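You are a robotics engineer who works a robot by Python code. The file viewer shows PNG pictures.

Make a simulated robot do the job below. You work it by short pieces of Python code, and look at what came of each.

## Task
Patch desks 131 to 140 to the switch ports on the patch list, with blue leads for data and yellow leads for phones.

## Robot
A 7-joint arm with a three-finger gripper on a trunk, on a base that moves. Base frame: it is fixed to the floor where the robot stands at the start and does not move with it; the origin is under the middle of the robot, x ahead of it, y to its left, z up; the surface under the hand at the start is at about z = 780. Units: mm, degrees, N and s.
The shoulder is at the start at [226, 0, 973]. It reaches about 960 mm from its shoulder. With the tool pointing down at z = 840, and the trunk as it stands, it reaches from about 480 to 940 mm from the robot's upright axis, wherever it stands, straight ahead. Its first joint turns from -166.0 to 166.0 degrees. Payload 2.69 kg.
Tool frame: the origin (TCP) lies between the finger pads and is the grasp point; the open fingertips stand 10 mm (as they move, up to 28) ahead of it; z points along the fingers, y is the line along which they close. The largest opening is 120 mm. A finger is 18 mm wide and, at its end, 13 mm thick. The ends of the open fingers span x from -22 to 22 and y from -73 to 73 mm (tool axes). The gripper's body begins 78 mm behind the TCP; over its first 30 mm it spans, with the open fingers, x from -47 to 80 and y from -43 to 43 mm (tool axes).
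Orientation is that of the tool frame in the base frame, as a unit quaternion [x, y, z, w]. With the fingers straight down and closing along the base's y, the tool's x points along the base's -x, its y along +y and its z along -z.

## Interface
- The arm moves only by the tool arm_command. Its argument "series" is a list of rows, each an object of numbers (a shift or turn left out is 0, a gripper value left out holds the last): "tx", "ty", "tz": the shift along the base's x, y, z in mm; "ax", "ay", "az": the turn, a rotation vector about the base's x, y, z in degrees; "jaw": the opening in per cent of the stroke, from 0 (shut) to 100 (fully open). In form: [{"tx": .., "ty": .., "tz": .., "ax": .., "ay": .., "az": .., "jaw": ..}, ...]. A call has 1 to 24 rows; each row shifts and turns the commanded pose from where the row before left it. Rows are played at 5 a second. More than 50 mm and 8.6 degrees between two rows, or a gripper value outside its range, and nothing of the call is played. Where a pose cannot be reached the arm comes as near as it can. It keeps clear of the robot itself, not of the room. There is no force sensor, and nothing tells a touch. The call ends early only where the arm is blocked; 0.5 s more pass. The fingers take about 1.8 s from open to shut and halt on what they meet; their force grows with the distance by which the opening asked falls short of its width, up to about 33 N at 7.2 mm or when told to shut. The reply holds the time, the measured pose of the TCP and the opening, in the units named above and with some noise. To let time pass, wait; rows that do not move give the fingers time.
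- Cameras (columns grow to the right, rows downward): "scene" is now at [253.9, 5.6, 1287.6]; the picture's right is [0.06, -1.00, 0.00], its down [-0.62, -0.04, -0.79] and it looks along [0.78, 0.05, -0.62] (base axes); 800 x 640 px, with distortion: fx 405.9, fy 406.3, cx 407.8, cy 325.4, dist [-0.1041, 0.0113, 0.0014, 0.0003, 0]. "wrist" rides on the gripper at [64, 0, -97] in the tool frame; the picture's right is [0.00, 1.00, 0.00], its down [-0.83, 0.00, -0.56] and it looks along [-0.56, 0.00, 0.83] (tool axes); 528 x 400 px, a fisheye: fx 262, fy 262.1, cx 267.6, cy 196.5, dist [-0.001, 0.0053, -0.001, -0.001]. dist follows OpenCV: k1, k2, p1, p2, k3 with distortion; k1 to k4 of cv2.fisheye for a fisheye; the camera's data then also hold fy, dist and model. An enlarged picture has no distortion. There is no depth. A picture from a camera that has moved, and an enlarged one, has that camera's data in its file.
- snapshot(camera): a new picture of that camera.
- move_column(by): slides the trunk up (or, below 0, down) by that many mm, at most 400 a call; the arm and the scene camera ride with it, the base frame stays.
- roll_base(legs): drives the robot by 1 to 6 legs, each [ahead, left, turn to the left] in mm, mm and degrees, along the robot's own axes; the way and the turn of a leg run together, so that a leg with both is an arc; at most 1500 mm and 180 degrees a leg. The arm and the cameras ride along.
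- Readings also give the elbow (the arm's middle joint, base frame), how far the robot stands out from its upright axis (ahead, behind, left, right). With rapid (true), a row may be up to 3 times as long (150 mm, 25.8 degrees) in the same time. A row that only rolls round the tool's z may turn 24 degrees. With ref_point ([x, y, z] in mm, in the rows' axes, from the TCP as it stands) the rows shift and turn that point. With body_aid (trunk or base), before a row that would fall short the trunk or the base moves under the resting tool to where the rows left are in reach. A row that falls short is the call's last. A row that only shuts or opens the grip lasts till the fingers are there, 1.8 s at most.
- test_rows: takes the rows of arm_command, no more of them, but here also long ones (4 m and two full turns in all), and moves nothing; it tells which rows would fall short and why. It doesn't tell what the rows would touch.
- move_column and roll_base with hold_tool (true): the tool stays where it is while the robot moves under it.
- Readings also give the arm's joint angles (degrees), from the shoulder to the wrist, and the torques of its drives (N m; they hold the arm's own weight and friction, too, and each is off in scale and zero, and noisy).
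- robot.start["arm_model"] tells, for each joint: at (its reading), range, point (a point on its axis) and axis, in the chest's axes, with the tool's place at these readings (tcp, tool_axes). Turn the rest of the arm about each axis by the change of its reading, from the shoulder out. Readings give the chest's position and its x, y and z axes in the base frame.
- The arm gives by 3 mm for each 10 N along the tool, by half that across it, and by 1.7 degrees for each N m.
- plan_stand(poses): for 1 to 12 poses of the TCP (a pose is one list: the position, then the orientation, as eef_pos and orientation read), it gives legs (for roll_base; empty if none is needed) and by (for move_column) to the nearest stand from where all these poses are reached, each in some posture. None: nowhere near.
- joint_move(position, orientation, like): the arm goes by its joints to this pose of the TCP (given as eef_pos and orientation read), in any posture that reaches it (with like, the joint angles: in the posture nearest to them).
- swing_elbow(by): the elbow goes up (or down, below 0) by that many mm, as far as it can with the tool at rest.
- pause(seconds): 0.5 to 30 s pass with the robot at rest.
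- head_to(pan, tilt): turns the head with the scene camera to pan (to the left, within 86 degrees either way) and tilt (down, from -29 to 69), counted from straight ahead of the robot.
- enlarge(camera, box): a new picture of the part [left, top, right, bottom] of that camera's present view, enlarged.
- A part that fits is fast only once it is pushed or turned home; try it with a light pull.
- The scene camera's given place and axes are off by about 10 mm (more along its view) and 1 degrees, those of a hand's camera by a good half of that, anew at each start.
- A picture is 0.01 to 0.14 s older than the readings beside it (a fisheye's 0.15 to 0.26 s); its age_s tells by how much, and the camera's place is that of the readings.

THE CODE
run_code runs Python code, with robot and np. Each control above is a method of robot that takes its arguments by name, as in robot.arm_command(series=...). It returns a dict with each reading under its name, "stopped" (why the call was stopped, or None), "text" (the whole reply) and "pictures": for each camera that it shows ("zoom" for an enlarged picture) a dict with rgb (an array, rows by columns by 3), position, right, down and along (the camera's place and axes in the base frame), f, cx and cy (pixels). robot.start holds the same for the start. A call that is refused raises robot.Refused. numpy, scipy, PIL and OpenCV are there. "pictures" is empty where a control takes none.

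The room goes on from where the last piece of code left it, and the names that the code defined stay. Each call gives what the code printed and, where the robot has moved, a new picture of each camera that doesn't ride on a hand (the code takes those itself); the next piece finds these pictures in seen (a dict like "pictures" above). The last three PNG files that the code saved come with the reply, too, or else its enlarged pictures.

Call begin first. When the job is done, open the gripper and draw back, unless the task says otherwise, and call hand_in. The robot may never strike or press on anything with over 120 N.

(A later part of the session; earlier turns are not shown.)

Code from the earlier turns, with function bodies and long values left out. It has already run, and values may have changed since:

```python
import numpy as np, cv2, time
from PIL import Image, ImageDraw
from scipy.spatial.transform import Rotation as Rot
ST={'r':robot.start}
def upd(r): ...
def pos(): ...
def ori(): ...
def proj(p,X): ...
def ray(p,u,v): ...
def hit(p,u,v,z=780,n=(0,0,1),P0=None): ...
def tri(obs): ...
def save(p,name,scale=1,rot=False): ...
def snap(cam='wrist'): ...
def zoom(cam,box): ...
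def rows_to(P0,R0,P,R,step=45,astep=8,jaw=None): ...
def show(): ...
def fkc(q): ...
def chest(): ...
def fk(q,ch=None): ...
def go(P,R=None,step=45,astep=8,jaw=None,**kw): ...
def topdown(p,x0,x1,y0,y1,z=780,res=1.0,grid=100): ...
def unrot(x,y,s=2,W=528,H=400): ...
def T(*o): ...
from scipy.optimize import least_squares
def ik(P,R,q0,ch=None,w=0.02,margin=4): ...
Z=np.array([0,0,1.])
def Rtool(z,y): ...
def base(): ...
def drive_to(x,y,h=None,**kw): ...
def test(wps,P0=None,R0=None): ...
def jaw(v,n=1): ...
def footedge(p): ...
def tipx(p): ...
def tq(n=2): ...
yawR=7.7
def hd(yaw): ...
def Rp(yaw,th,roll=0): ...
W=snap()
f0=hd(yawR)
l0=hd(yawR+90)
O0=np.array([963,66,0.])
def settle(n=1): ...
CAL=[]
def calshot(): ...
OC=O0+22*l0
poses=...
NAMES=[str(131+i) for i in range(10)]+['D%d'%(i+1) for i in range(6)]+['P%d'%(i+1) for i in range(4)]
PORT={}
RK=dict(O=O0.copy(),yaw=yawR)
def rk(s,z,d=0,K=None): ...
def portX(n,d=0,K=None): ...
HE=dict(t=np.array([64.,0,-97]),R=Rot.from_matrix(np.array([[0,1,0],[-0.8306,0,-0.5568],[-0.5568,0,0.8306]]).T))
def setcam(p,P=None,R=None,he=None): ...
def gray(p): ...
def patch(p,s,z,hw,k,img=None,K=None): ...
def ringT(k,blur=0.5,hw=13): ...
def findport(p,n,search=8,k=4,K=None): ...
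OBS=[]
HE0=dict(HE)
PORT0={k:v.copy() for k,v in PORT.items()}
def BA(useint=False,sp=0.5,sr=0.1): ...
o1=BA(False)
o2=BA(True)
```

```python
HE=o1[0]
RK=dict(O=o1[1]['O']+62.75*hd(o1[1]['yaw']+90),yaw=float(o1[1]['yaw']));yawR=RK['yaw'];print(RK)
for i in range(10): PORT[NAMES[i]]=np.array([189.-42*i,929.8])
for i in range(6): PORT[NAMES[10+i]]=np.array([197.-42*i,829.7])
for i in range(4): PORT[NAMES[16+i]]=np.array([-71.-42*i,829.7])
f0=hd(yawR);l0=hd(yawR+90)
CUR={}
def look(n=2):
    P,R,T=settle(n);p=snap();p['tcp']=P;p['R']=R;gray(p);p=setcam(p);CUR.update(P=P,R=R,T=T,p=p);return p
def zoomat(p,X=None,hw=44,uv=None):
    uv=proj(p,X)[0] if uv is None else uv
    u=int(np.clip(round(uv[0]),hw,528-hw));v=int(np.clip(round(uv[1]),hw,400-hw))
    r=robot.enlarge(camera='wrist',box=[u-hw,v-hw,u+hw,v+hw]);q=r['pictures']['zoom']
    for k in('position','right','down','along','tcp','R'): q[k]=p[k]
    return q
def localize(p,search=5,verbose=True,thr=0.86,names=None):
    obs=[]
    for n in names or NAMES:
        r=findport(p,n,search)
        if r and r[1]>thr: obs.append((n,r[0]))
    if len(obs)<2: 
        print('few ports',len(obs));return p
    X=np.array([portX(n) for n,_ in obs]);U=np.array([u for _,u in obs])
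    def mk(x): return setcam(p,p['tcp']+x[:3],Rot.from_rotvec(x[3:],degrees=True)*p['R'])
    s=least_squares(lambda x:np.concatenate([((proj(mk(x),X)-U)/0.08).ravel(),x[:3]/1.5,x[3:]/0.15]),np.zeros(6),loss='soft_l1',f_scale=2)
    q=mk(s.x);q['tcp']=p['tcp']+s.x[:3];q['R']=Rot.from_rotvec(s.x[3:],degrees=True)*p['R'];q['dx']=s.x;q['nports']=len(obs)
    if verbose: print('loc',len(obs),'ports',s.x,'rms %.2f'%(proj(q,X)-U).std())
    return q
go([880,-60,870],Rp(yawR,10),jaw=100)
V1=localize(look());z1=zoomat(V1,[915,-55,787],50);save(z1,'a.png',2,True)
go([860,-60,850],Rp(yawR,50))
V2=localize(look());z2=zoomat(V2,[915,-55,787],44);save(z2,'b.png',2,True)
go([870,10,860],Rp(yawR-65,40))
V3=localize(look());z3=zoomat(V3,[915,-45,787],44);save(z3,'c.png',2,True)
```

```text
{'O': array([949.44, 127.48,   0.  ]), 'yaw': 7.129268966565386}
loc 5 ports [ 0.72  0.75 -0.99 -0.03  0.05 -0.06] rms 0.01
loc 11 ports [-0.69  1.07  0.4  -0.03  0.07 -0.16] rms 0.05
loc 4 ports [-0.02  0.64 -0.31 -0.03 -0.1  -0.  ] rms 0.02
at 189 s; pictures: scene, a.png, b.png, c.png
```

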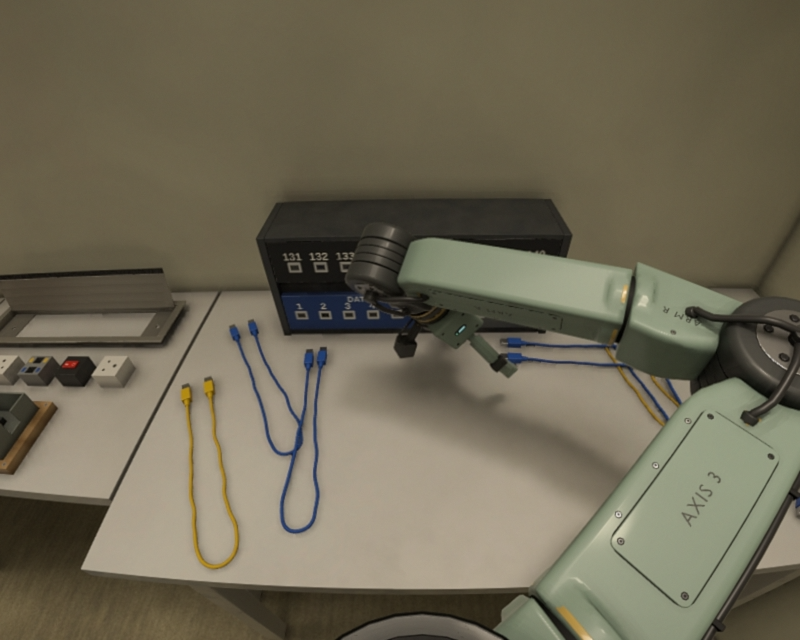

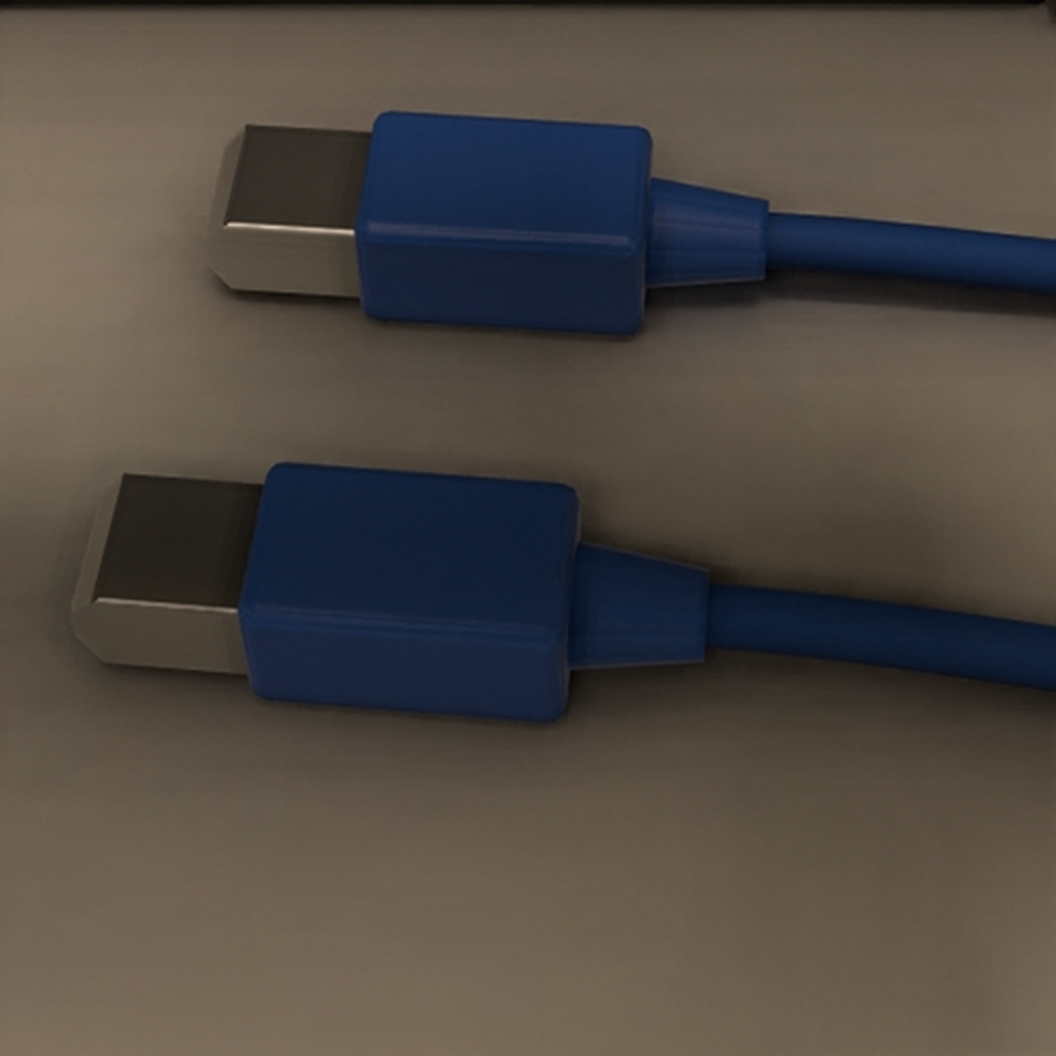

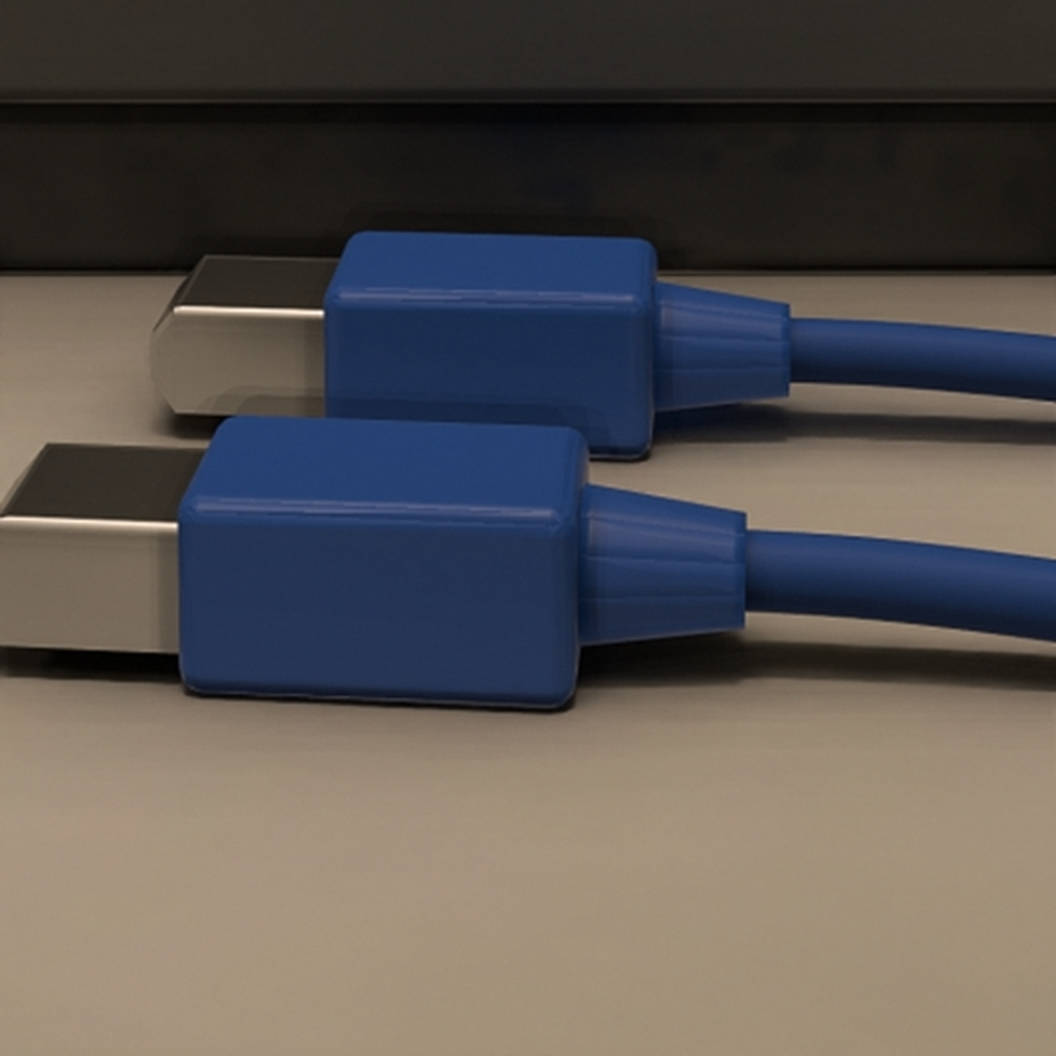

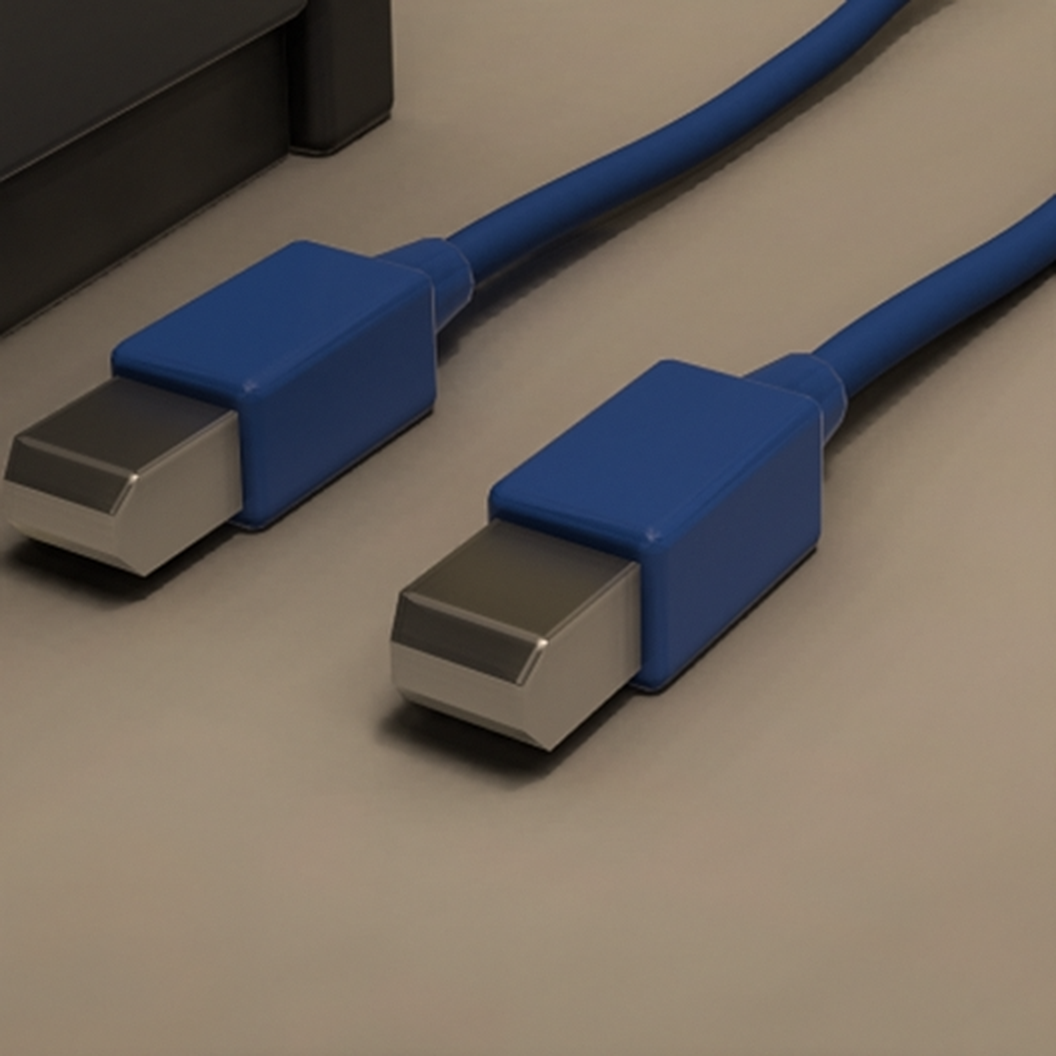

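```python
def uz(x,y,s=2): return unrot(x,y,s,528,528)
def TZ(*o): return tri([(p,*uz(x,y)) for p,x,y in o])
pts=dict(n_tf=TZ((z1,123,474),(z2,47,444),(z3,401,594)),n_tn=TZ((z1,92,601),(z3,543,641)),n_bn=TZ((z1,103,663),(z3,551,751)),
 f_tf=TZ((z1,246,125),(z2,204,256),(z3,16,436)),f_tn=TZ((z1,225,225),(z2,174,308),(z3,136,477)),f_bn=TZ((z1,231,289),(z2,176,413),(z3,145,577)),
 f_root_tn=TZ((z1,358,229),(z2,324,311),(z3,237,411)),f_root_bn=TZ((z1,359,296),(z3,243,510)),f_nose=TZ((z1,207,246),(z2,151,342),(z3,115,514)),f_noseb=TZ((z1,208,262),(z2,151,377),(z3,117,541)))
for k,v in pts.items(): print(k,v)
from scipy.spatial import ConvexHull
from scipy.ndimage import map_coordinates
def fib(n):
    i=np.arange(n)+.5;ph=np.arccos(1-2*i/n);th=np.pi*(1+5**.5)*i;return np.stack([np.cos(th)*np.sin(ph),np.sin(th)*np.sin(ph),np.cos(ph)],1)
SG=np.array([[a,b,c] for a in(-1,1) for b in(-1,1) for c in(-1,1)],float)
def colmap(p,col):
    key='cm'+col
    if key not in p:
        I=cv2.GaussianBlur(p['rgb'].astype(np.float32),(0,0),0.7);R_,G_,B_=I[...,0],I[...,1],I[...,2];S=R_+G_+B_+12
        p[key]=((B_-R_)/S if col=='b' else ((R_+G_)/2-B_)/S)
    return p[key]
# plug frame: origin body centre, x toward tip, y left, z up
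def body_edges(p,C,R,dim):
    # silhouette samples of the rounded box: 3D core point + outward normal
    L,Wd,H,r=dim;core=SG*(np.array([L,Wd,H])/2-r);Xw=C+R.apply(core);uv=proj(p,Xw);h=ConvexHull(uv).vertices;out=[]
    for a,b in zip(h,np.roll(h,-1)):
        e=uv[b]-uv[a];ln=np.linalg.norm(e)
        if ln<3: continue
        n=np.array([e[1],-e[0]])/ln
        if n@(uv[a]-uv.mean(0))<0:n=-n
        for t in np.linspace(0.04,0.96,max(2,int(ln/6))): out.append((SG[a]*(1-t)+SG[b]*t,SG[b]-SG[a],n))
    return [np.array(x) for x in zip(*out)]
def sil_pts(p,C,R,dim,S,E):
    L,Wd,H,r=dim;X=C+R.apply(S*(np.array([L,Wd,H])/2-r));N=np.cross(R.apply(E),X-p['position']);N/=np.linalg.norm(N,axis=1)[:,None]
    N*=np.sign(((X-C)*N).sum(1))[:,None];return proj(p,X+r*N)
def edge_search(M,U,N,rng_,thr):
    ts=np.arange(-rng_-3,rng_+3.01,0.5);P=U[:,None]+ts[None,:,None]*N[:,None]
    v=map_coordinates(M,[P[...,1],P[...,0]],order=1,cval=np.nan);ok=[];T_=[]
    for row in v:
        if np.isnan(row).any(): ok.append(False);T_.append(0);continue
        g=row[:-4]-row[4:];g[:4]=-1;g[-4:]=-1;i=int(g.argmax());c=i+2
        hi=row[max(c-6,0):c-3].mean();lo=row[c+4:c+7].mean();mid=(hi+lo)/2;t=ts[c]
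        for j in sorted(range(c-3,c+3),key=lambda j:abs(j+.5-c)):
            if row[j]>=mid>row[j+1]: t=ts[j]+0.5*(row[j]-mid)/(row[j]-row[j+1]);break
        ok.append(hi-lo>thr);T_.append(t)
    return np.array(ok),U+np.array(T_)[:,None]*N
def fitbody(views,C,R,dim,col,free_dim=False,its=(14,6,3),prior=None,thr=0.12):
    dim=np.array(dim,float);C=np.array(C,float)
    for rg in its:
        data=[]
        for p in views:
            S,E,N=body_edges(p,C,R,dim);U=sil_pts(p,C,R,dim,S,E);ok,Q=edge_search(colmap(p,col),U,N,rg,thr);data.append((p,S[ok],E[ok],N[ok],Q[ok]))
        def un(x): return C+x[:3],R*Rot.from_rotvec(x[3:6],degrees=True),dim+(np.r_[x[6:9],0] if free_dim else 0)
        def res(x):
            c,r,d=un(x);o=[((sil_pts(p,c,r,d,S,E)-Q)*N).sum(1)/0.5 for p,S,E,N,Q in data if len(S)]
            o.append(x/np.array([20,20,20,30,30,30]+[5]*(len(x)-6)))
            if prior: o.append(prior(c,r))
            return np.concatenate(o)
        s=least_squares(res,np.zeros(9 if free_dim else 6),loss='cauchy',f_scale=max(1.5,rg/2));C,R,dim=un(s.x)
    e=np.concatenate([((sil_pts(p,C,R,dim,S,E)-Q)*N).sum(1) for p,S,E,N,Q in data if len(S)])
    return C,R,dim,dict(n=len(e),inl=int((abs(e)<1.2).sum()),med=float(np.median(abs(e))),data=data)
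ax=pts['f_tn'][0]-pts['f_root_tn'][0];yw=np.degrees(np.arctan2(ax[1],ax[0]));print(yw)
for k in 'fn':
    Rq=Rot.from_euler('z',yw,degrees=True);m=(pts[k+'_tf'][0]+pts[k+'_tn'][0])/2;C=m-Rq.apply([23.5,0,0]);C[2]=786.5
    C,Rq,dim,inf=fitbody([z1,z2,z3],C,Rq,[24,16,13,1.2],'b',True)
    print(C,Rq.as_euler('ZYX',degrees=True),dim,inf['n'],inf['inl'],inf['med'])
    for kk,v in pts.items():
        if kk[0]==k: print('  ',kk,Rq.inv().apply(v[0]-C))
```

```text
n_tf (array([911.55, -24.45, 790.48]), array([0.12, 0.17, 0.09]))
n_tn (array([900.41, -24.98, 790.46]), array([0.11, 0.11]))
n_bn (array([899.91, -24.89, 782.67]), array([0.08, 0.08]))
f_tf (array([948.28, -26.15, 790.59]), array([0.16, 0.18, 0.18]))
f_tn (array([937.05, -26.65, 790.45]), array([0.25, 0.26, 0.1 ]))
f_bn (array([936.72, -26.61, 782.57]), array([0.12, 0.12, 0.14]))
f_root_tn (array([937.62, -37.75, 790.59]), array([0.25, 0.3 , 0.09]))
f_root_bn (array([937.26, -37.61, 782.61]), array([0.05, 0.05]))
f_nose (array([937.17, -24.85, 787.9 ]), array([0.45, 0.32, 0.59]))
f_noseb (array([937.21, -24.81, 785.53]), array([0.26, 0.56, 0.74]))
92.93523935251882
[943.19 -49.22 786.93] [93.21 -0.87  1.1 ] [23.59 13.51 12.68  1.2 ] 154 126 0.5388826802151723
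   f_tf [22.81 -6.3   3.44]
   f_tn [22.93  4.93  3.08]
   f_bn [22.87  5.1  -4.8 ]
   f_root_tn [11.82  4.99  3.39]
   f_root_bn [11.85  5.19 -4.6 ]
   f_nose [24.68  4.66  0.51]
   f_noseb [24.68  4.57 -1.86]
[906.48 -47.48 786.56] [91.71  0.59 -0.02] [23.73 13.89 12.52  1.2 ] 187 134 0.4235649336604888
   n_tf [22.83 -5.75  4.15]
   n_tn [22.63  5.39  4.13]
   n_bn [22.81  5.89 -3.66]
at 189 s; pictures: none, as the robot has not moved
```

```python
go([720,30,1000],Rp(yawR-80,0),jaw=12);jaw(12);p=look();show()
S=snap('scene');uv=proj(S,pos()+[0,0,10])[0];a=zoom('scene',[uv[0]-85,uv[1]-68,uv[0]+85,uv[1]+68]);save(a,'a.png',1.3)
zf=zoomat(p,p['tcp']+p['R'].apply([0,0,10]),66);save(zf,'b.png',2,True)
jaw(100);p2=look();show()
zo=zoomat(p2,p2['tcp']+p2['R'].apply([0,60,0]),80);zo2=zoomat(p2,p2['tcp']+p2['R'].apply([0,-60,0]),80)
im=Image.new('RGB',(1584,792));im.paste(Image.fromarray(zo['rgb']).resize((792,792),Image.LANCZOS).rotate(180),(0,0));im.paste(Image.fromarray(zo2['rgb']).resize((792,792),Image.LANCZOS).rotate(180),(792,0));im.save('c.png')
```

```text
t 192.4 pos [721.6, 31.4, 999.9] q [0.595, 0.804, -0.001, -0.001] gap 14.2 J [77.2, 108.6, -55.6, 120.9, -54.9, 107.4, -45.3] elbow [535.4, -251.3, 1107.6]
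t 195.2 pos [721.6, 31.4, 999.9] q [0.595, 0.804, -0.001, -0.001] gap 119.5 J [77.2, 108.6, -55.6, 120.9, -54.9, 107.4, -45.3] elbow [535.4, -251.3, 1107.6]
at 195 s; pictures: scene, a.png, b.png, c.png
```

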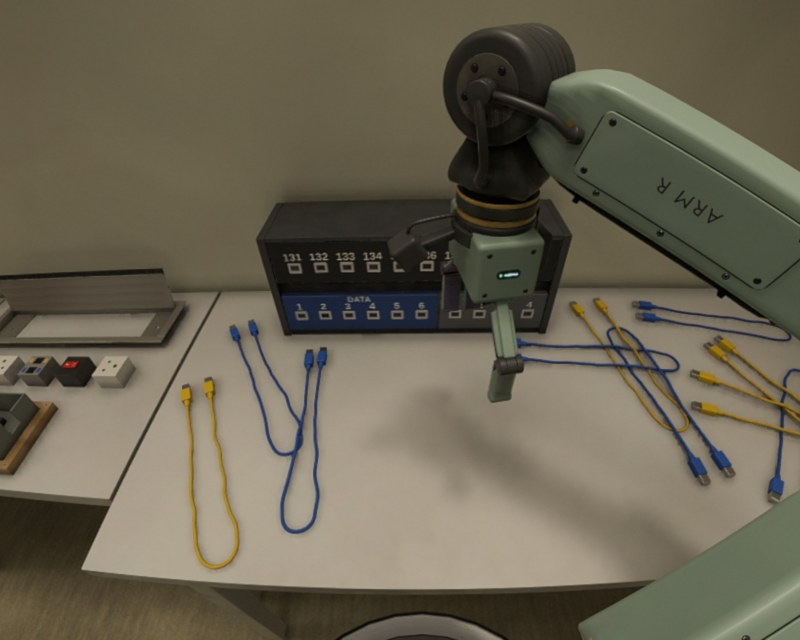

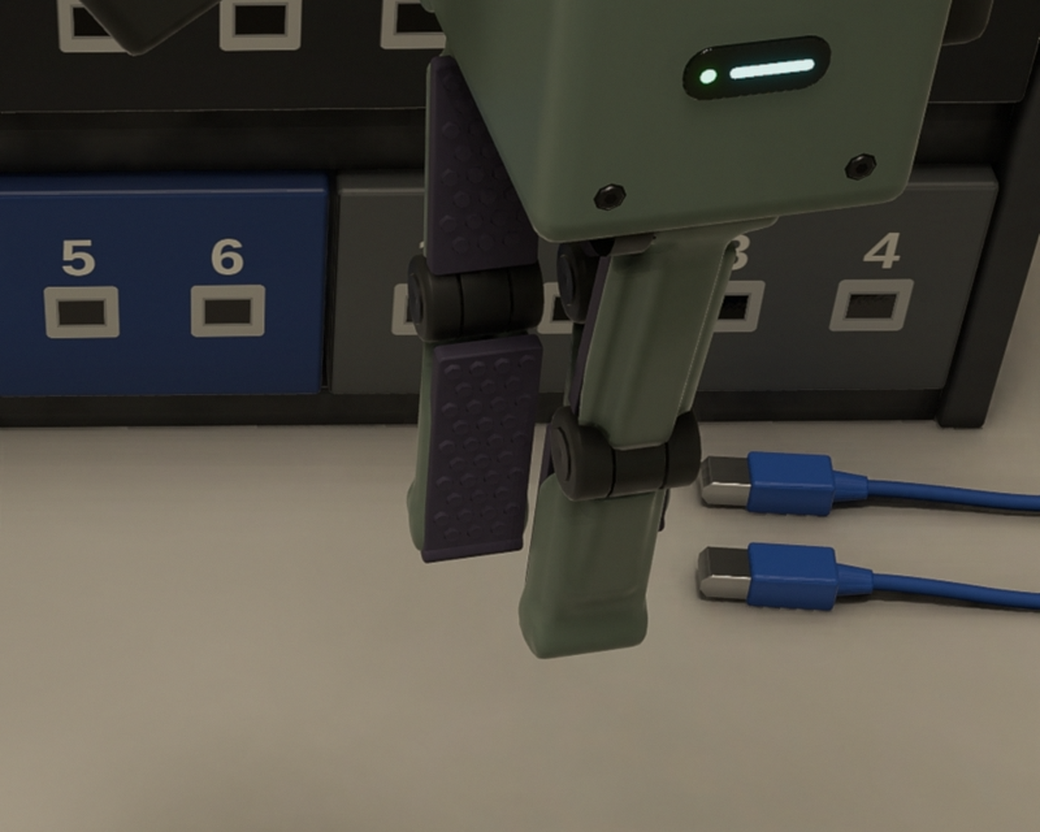

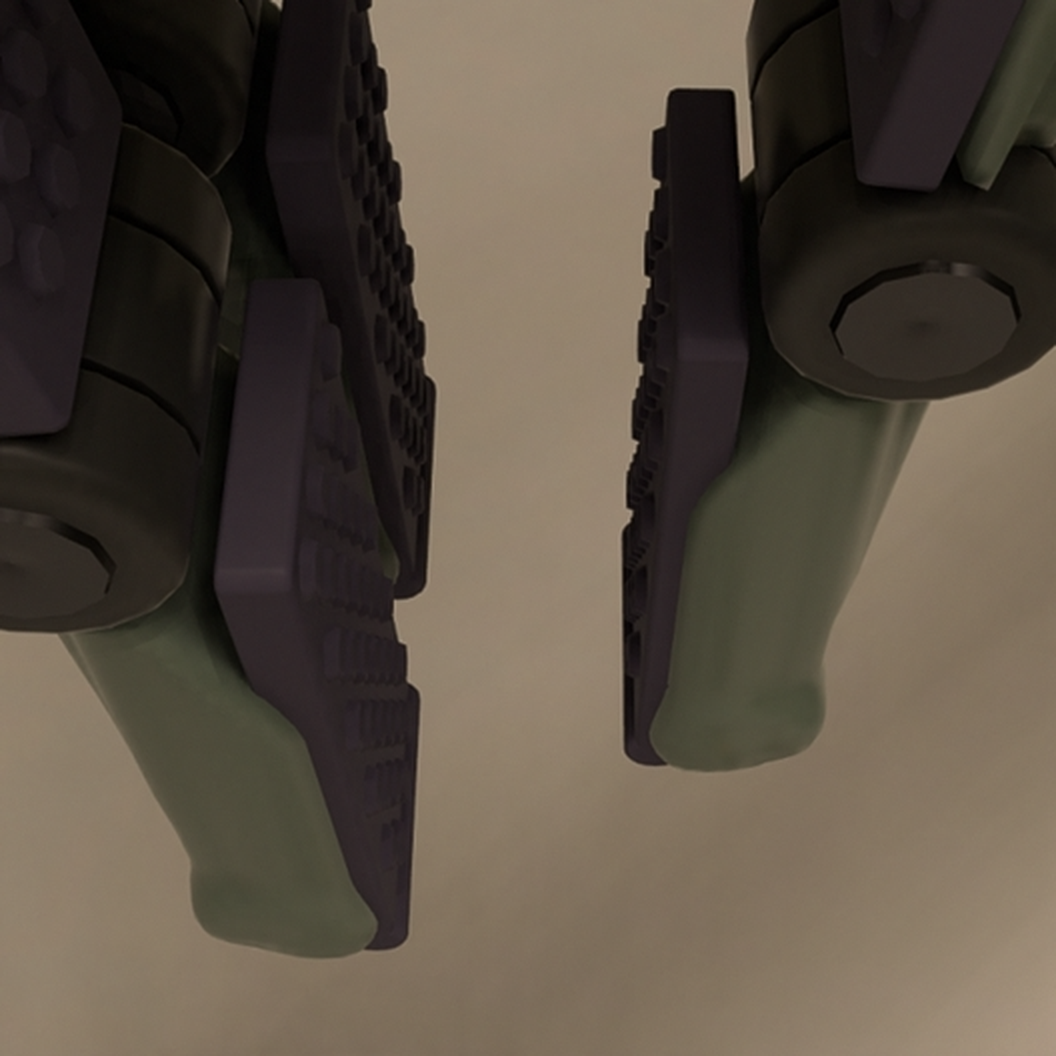

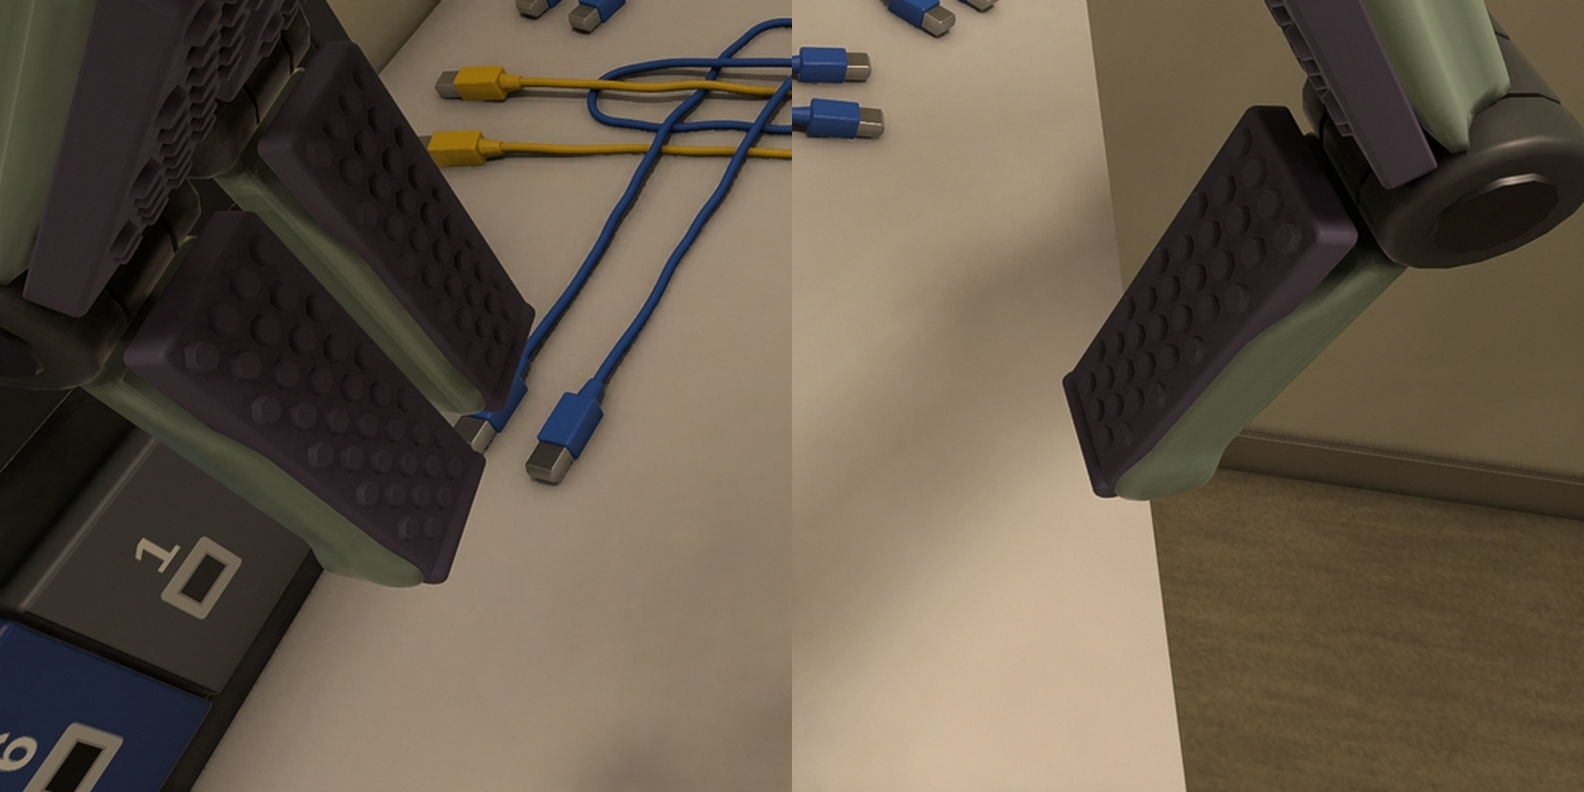

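```python
def toolray(p,u,v): return p['R'].inv().apply(p['position']-p['tcp']),p['R'].inv().apply(ray(p,u,v))
def toolhit(p,uv,ax,val):
    o,d=toolray(p,*uv);return o+d*(val-o[ax])/d[ax]
for xy in [(447,578),(486,458),(503,405),(535,308),(160,360),(255,212)]: print('pair',toolhit(zo,uz(*xy,1.5),1,59.75))
for xy in [(304,492),(271,381),(525,238),(463,107)]: print('single',toolhit(zo2,uz(*xy,1.5),1,-59.75))
for xy,x in [((408,945),21),((420,690),4),((424,592),-4),((436,380),-21),((625,757),8.5),((623,530),-8.5)]: print(toolhit(zf,uz(*xy),0,x),toolhit(zf,uz(*xy),2,28))
```

```text
pair [22.71 59.75  6.25]
pair [ 5.74 59.75  6.  ]
pair [-2.65 59.75  5.82]
pair [-19.91  59.75   5.67]
pair [ 24.19  59.75 -40.77]
pair [  7.38  59.75 -40.37]
single [  8.34 -59.75   9.5 ]
single [ -9.26 -59.75   9.72]
single [  9.79 -59.75 -38.5 ]
single [ -6.4  -59.75 -39.16]
[21.    8.39 29.06] [21.38  8.29 28.  ]
[ 4.    8.16 25.7 ] [ 2.83  8.38 28.  ]
[-4.    8.27 26.08] [-5.1   8.46 28.  ]
[-21.     7.99  23.74] [-24.07   8.39  28.  ]
[ 8.5  -5.99 26.87] [ 7.97 -6.02 28.  ]
[-8.5  -5.99 24.93] [-10.38  -6.05  28.  ]
at 195 s; pictures: none, as the robot has not moved
```

```python
YM=1.15
go([760,330,980],Rp(yawR,-10),jaw=100);A1=look(1);show()
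go([900,-230,1020],Rp(yawR-20,-5));A2=look(1);show()
go([800,-420,980],Rp(yawR-35,-10));A3=look(1);show()
zz=zoom('wrist',[150,20,390,260]);zz.update({k:A3[k] for k in('position','right','down','along')})
save(zz,'c.png',2,True)
topdown(A1,520,1020,120,540,785,0.5,50).save('a.png')
topdown(A2,660,1160,-620,0,785,0.5,50).save('b.png')
```

```text
t 198.4 pos [760.7, 328.7, 982.2] q [-0.06, 0.994, -0.005, -0.086] gap 119.5 J [22.0, 107.9, -71.1, 93.3, -59.9, 108.7, -99.6] elbow [732.8, -4.9, 1097.9]
t 202.0 pos [897.5, -232.6, 1017.1] q [0.111, 0.993, 0.006, -0.045] gap 119.5 J [68.9, 112.3, -78.8, 60.6, -73.5, 115.0, -163.3] elbow [583.6, -221.8, 1119.9]
!! out of reach, approached as far as the arm can: row 4 (row 4: joint 6, 7 at its end (1 is at the shoulder); short by 12.0 mm and 1.0 degrees)
t 203.7 pos [825.4, -369.8, 989.4] q [0.21, 0.975, 0.017, -0.072] gap 119.5 J [77.4, 111.4, -85.5, 50.2, -74.4, 115.2, -172.7] elbow [541.6, -249.9, 1108.3]
at 204 s; pictures: scene, c.png, a.png, b.png
```

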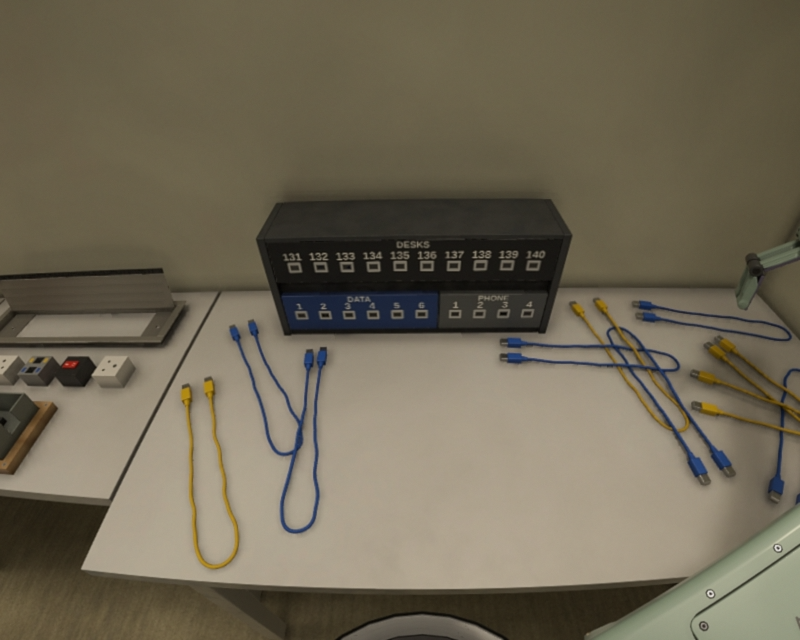

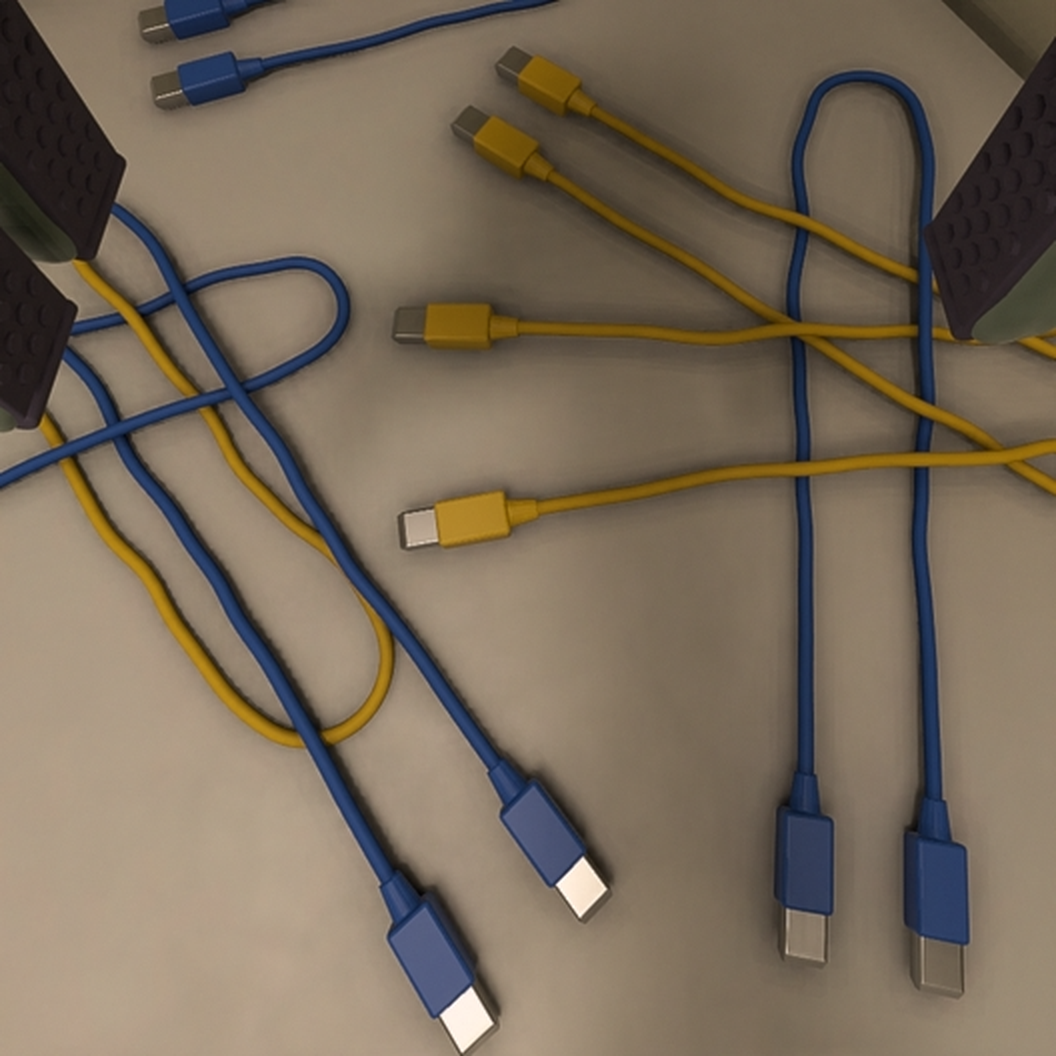

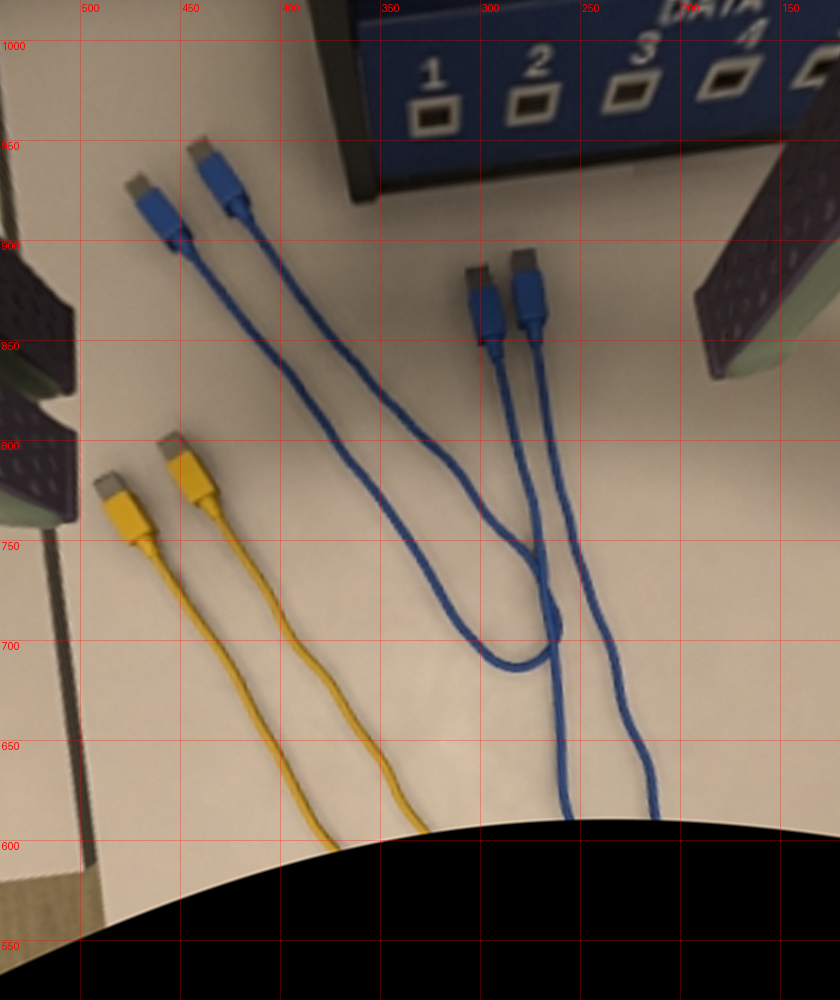

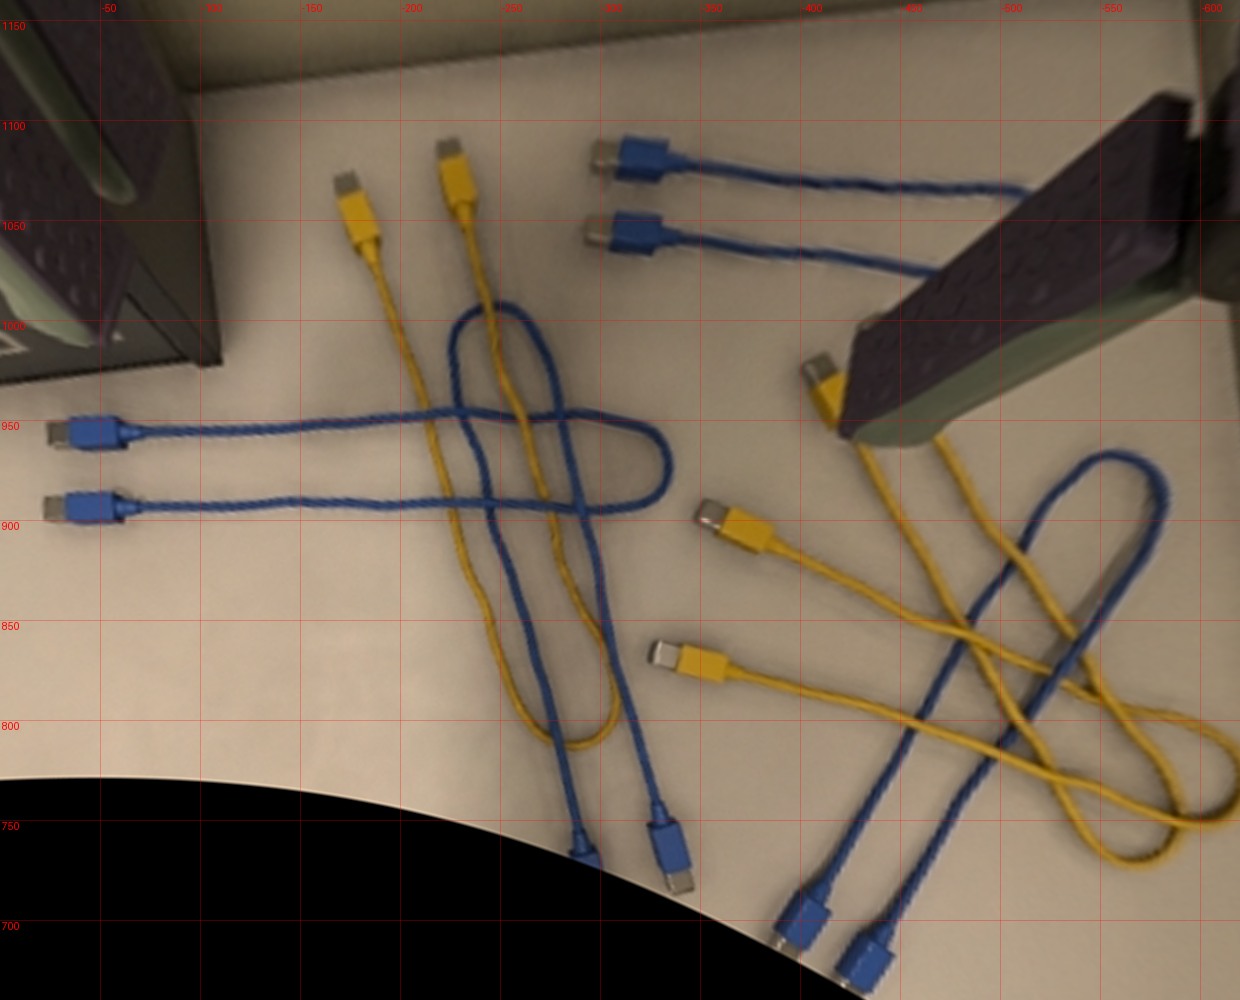

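```python
go([700,0,1040],Rp(yawR,15),jaw=20);show()
q=np.array(ST['r']['joint angles']);like=q.copy();like[4]+=180;like[5]*=-1;like[6]+=180;print(like, fk(like)[0])
try:
    r=upd(robot.joint_move(position=[700,0,1040],orientation=list(Rp(yawR,15).as_quat()),like=[float(v) for v in like]));print(r['text'])
except robot.Refused as e: print('refused',e)
```

```text
t 205.9 pos [698.2, -0.0, 1037.9] q [-0.06, 0.989, 0.004, 0.132] gap 24.2 J [95.1, 111.6, -44.2, 127.6, -54.6, 97.9, -133.4] elbow [430.7, -271.7, 1133.9]
[ 95.1 111.6 -44.2 127.6 125.4 -97.9  46.6] [ 698.77    0.34 1038.73]
refused it found no way there; nothing moved
at 206 s; pictures: scene
```

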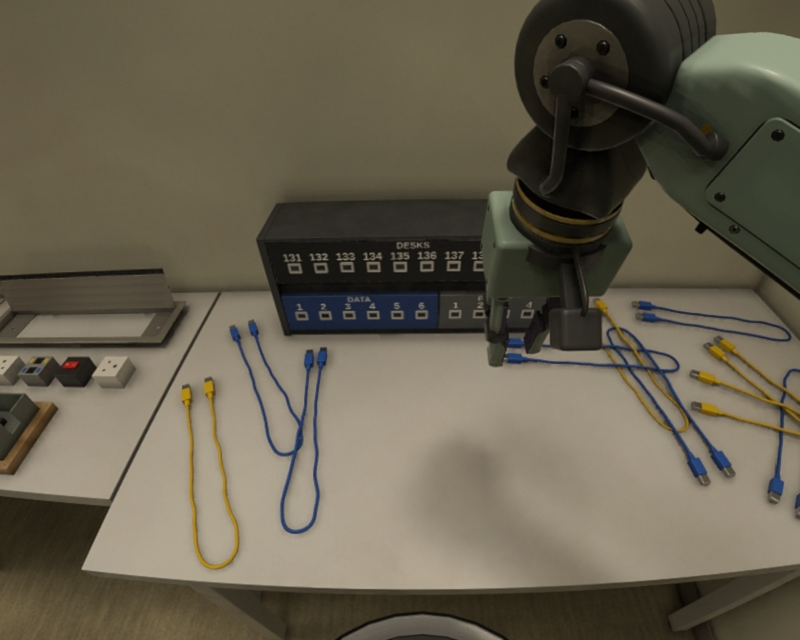

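```python
def jmove(q):
    P,R,_,_=fk(q)
    try:
        r=upd(robot.joint_move(position=[float(v) for v in P],orientation=[float(v) for v in Rot.from_matrix(R).as_quat()],like=[float(v) for v in q]));show();return True
    except robot.Refused as e: print('refused',e);return False
q1=q.copy();q1[5]=20;print(fk(q1)[0])
q2=q1.copy();q2[4]+=180;q2[5]=-20;q2[6]+=180
if jmove(q1) and jmove(q2): jmove(like)
```

```text
[ 782.07  180.73 1258.2 ]
t 208.2 pos [782.9, 181.5, 1257.9] q [-0.106, 0.71, 0.483, 0.501] gap 24.2 J [93.3, 110.3, -44.0, 127.3, -58.2, 21.6, -130.7] elbow [444.9, -272.3, 1124.1]
t 212.8 pos [782.6, 180.8, 1257.3] q [-0.104, 0.713, 0.48, 0.501] gap 24.2 J [92.7, 109.6, -43.7, 127.3, 120.3, -22.5, 50.6] elbow [443.5, -273.4, 1118.5]
t 215.2 pos [698.3, 1.4, 1037.6] q [-0.06, 0.99, 0.006, 0.131] gap 24.2 J [94.4, 111.0, -44.1, 127.7, 125.0, -98.3, 47.2] elbow [433.8, -275.6, 1130.3]
at 215 s; pictures: scene
```

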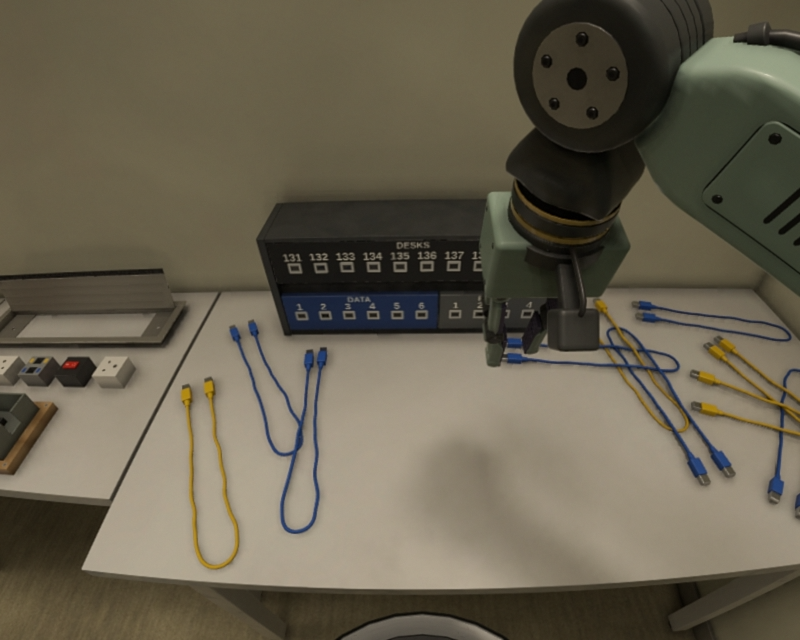

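```python
def rel(d,rv=(0,0,0),n=1,jaw=None,**kw):
    d=np.array(d,float)/n;rv=np.array(rv,float)/n
    row=dict(tx=d[0],ty=d[1],tz=d[2],ax=rv[0],ay=rv[1],az=rv[2]);row={k:float(v) for k,v in row.items()}
    if jaw is not None: row['jaw']=float(jaw)
    r=upd(robot.arm_command(series=[row]*n,**kw))
    for l in r['text'].split('\n'):
        if 'short' in l or 'block' in l or 'reach' in l: print('!!',l)
    return r
def fine(p,P,R,step=10,jaw=None):
    d=np.array(P)-p['tcp'];rv=(R*p['R'].inv()).as_rotvec(degrees=True)
    n=max(1,int(np.ceil(max(np.linalg.norm(d)/step,np.linalg.norm(rv)/5))));return rel(d,rv,min(n,24),jaw)
go([850,130,840],Rp(yawR,15),jaw=12);p=localize(look());show()
fine(p,[850,130,815.5],Rp(yawR,15));p=localize(look());z0=p['tcp'][2];T0=CUR['T'];print(p['tcp'],T0)
for i in range(11):
    rel([0,0,-0.5]);p=localize(look(),verbose=False);print(round(z0-0.5*(i+1),2),p['tcp'],CUR['T']-T0)
    if p['tcp'][2]-(z0-0.5*(i+1))>1.0: break
rel([0,0,20],n=2)
```

```text
loc 7 ports [ 0.53 -0.31  0.35 -0.01 -0.04 -0.09] rms 0.02
t 218.1 pos [848.7, 131.0, 840.8] q [-0.061, 0.989, 0.006, 0.132] gap 14.2 J [59.8, 103.3, -82.2, 122.5, 91.7, -82.8, 64.3] elbow [630.9, -202.8, 1059.5]
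loc 7 ports [ 1.03  0.53 -0.37 -0.02  0.01 -0.14] rms 0.03
[851.53 130.93 815.23] [ 1.45 22.73  7.53 -1.23 -0.52  0.16  0.08]
814.73 [851.52 130.93 815.19] [-0.24 -0.4  -0.03 -0.16  0.01  0.06 -0.02]
814.23 [851.52 130.94 815.21] [ 0.08 -0.25  0.14  0.02  0.02  0.05  0.  ]
813.73 [851.63 129.92 814.2 ] [ 0.19 -0.33 -0.04  0.01  0.    0.05  0.  ]
813.23 [851.64 129.9  814.21] [-0.08 -0.23  0.21 -0.21 -0.02  0.06 -0.02]
812.73 [851.65 129.88 813.18] [ 0.1  -0.3  -0.07 -0.08  0.02  0.02 -0.03]
812.23 [851.78 129.83 812.02] [-0.11 -0.93 -0.42  0.17  0.16 -0.1  -0.01]
811.73 [851.78 129.82 812.03] [ 0.07 -0.79 -0.52  0.16  0.2  -0.12 -0.01]
811.23 [851.78 129.85 811.96] [ 0.   -1.39 -1.04  0.3   0.24 -0.16 -0.03]
810.73 [851.78 129.85 811.96] [-0.04 -1.01 -1.12  0.23  0.22 -0.14 -0.  ]
at 233 s; pictures: scene
```

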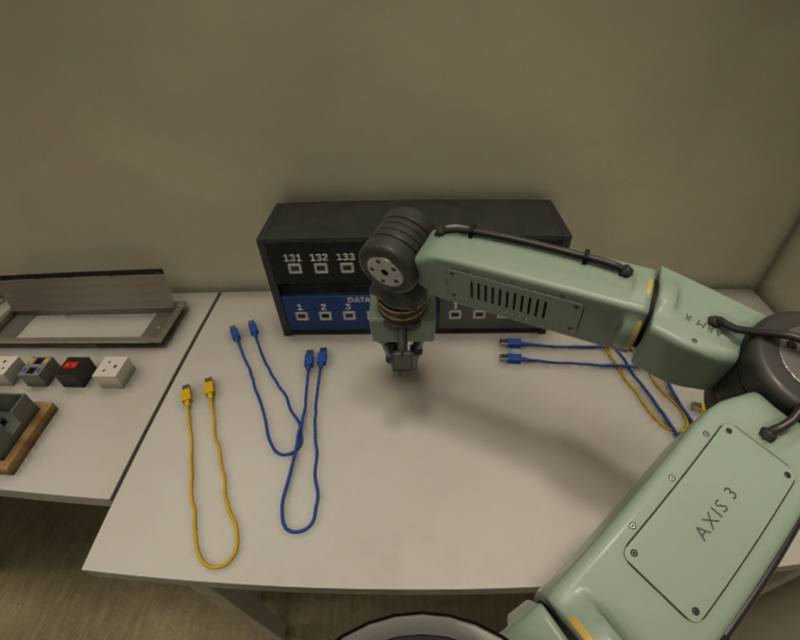

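```python
rel([0,0,30])
go([830,280,870],Rp(yawR,0),jaw=40);p=localize(look());show()
zq=zoomat(p,[835,280,785],90);save(zq,'a.png',2,True)
topdown(zq,760,910,220,340,785,0.15,10).save('b.png')
```

```text
loc 7 ports [ 0.35 -0.28 -0.57 -0.12 -0.1  -0.05] rms 0.03
t 236.0 pos [831.2, 281.9, 869.8] q [-0.063, 0.998, 0.0, 0.0] gap 47.6 J [32.3, 106.3, -84.0, 102.1, 107.2, -92.4, 70.6] elbow [720.6, -65.5, 1081.4]
at 236 s; pictures: scene, a.png, b.png
```

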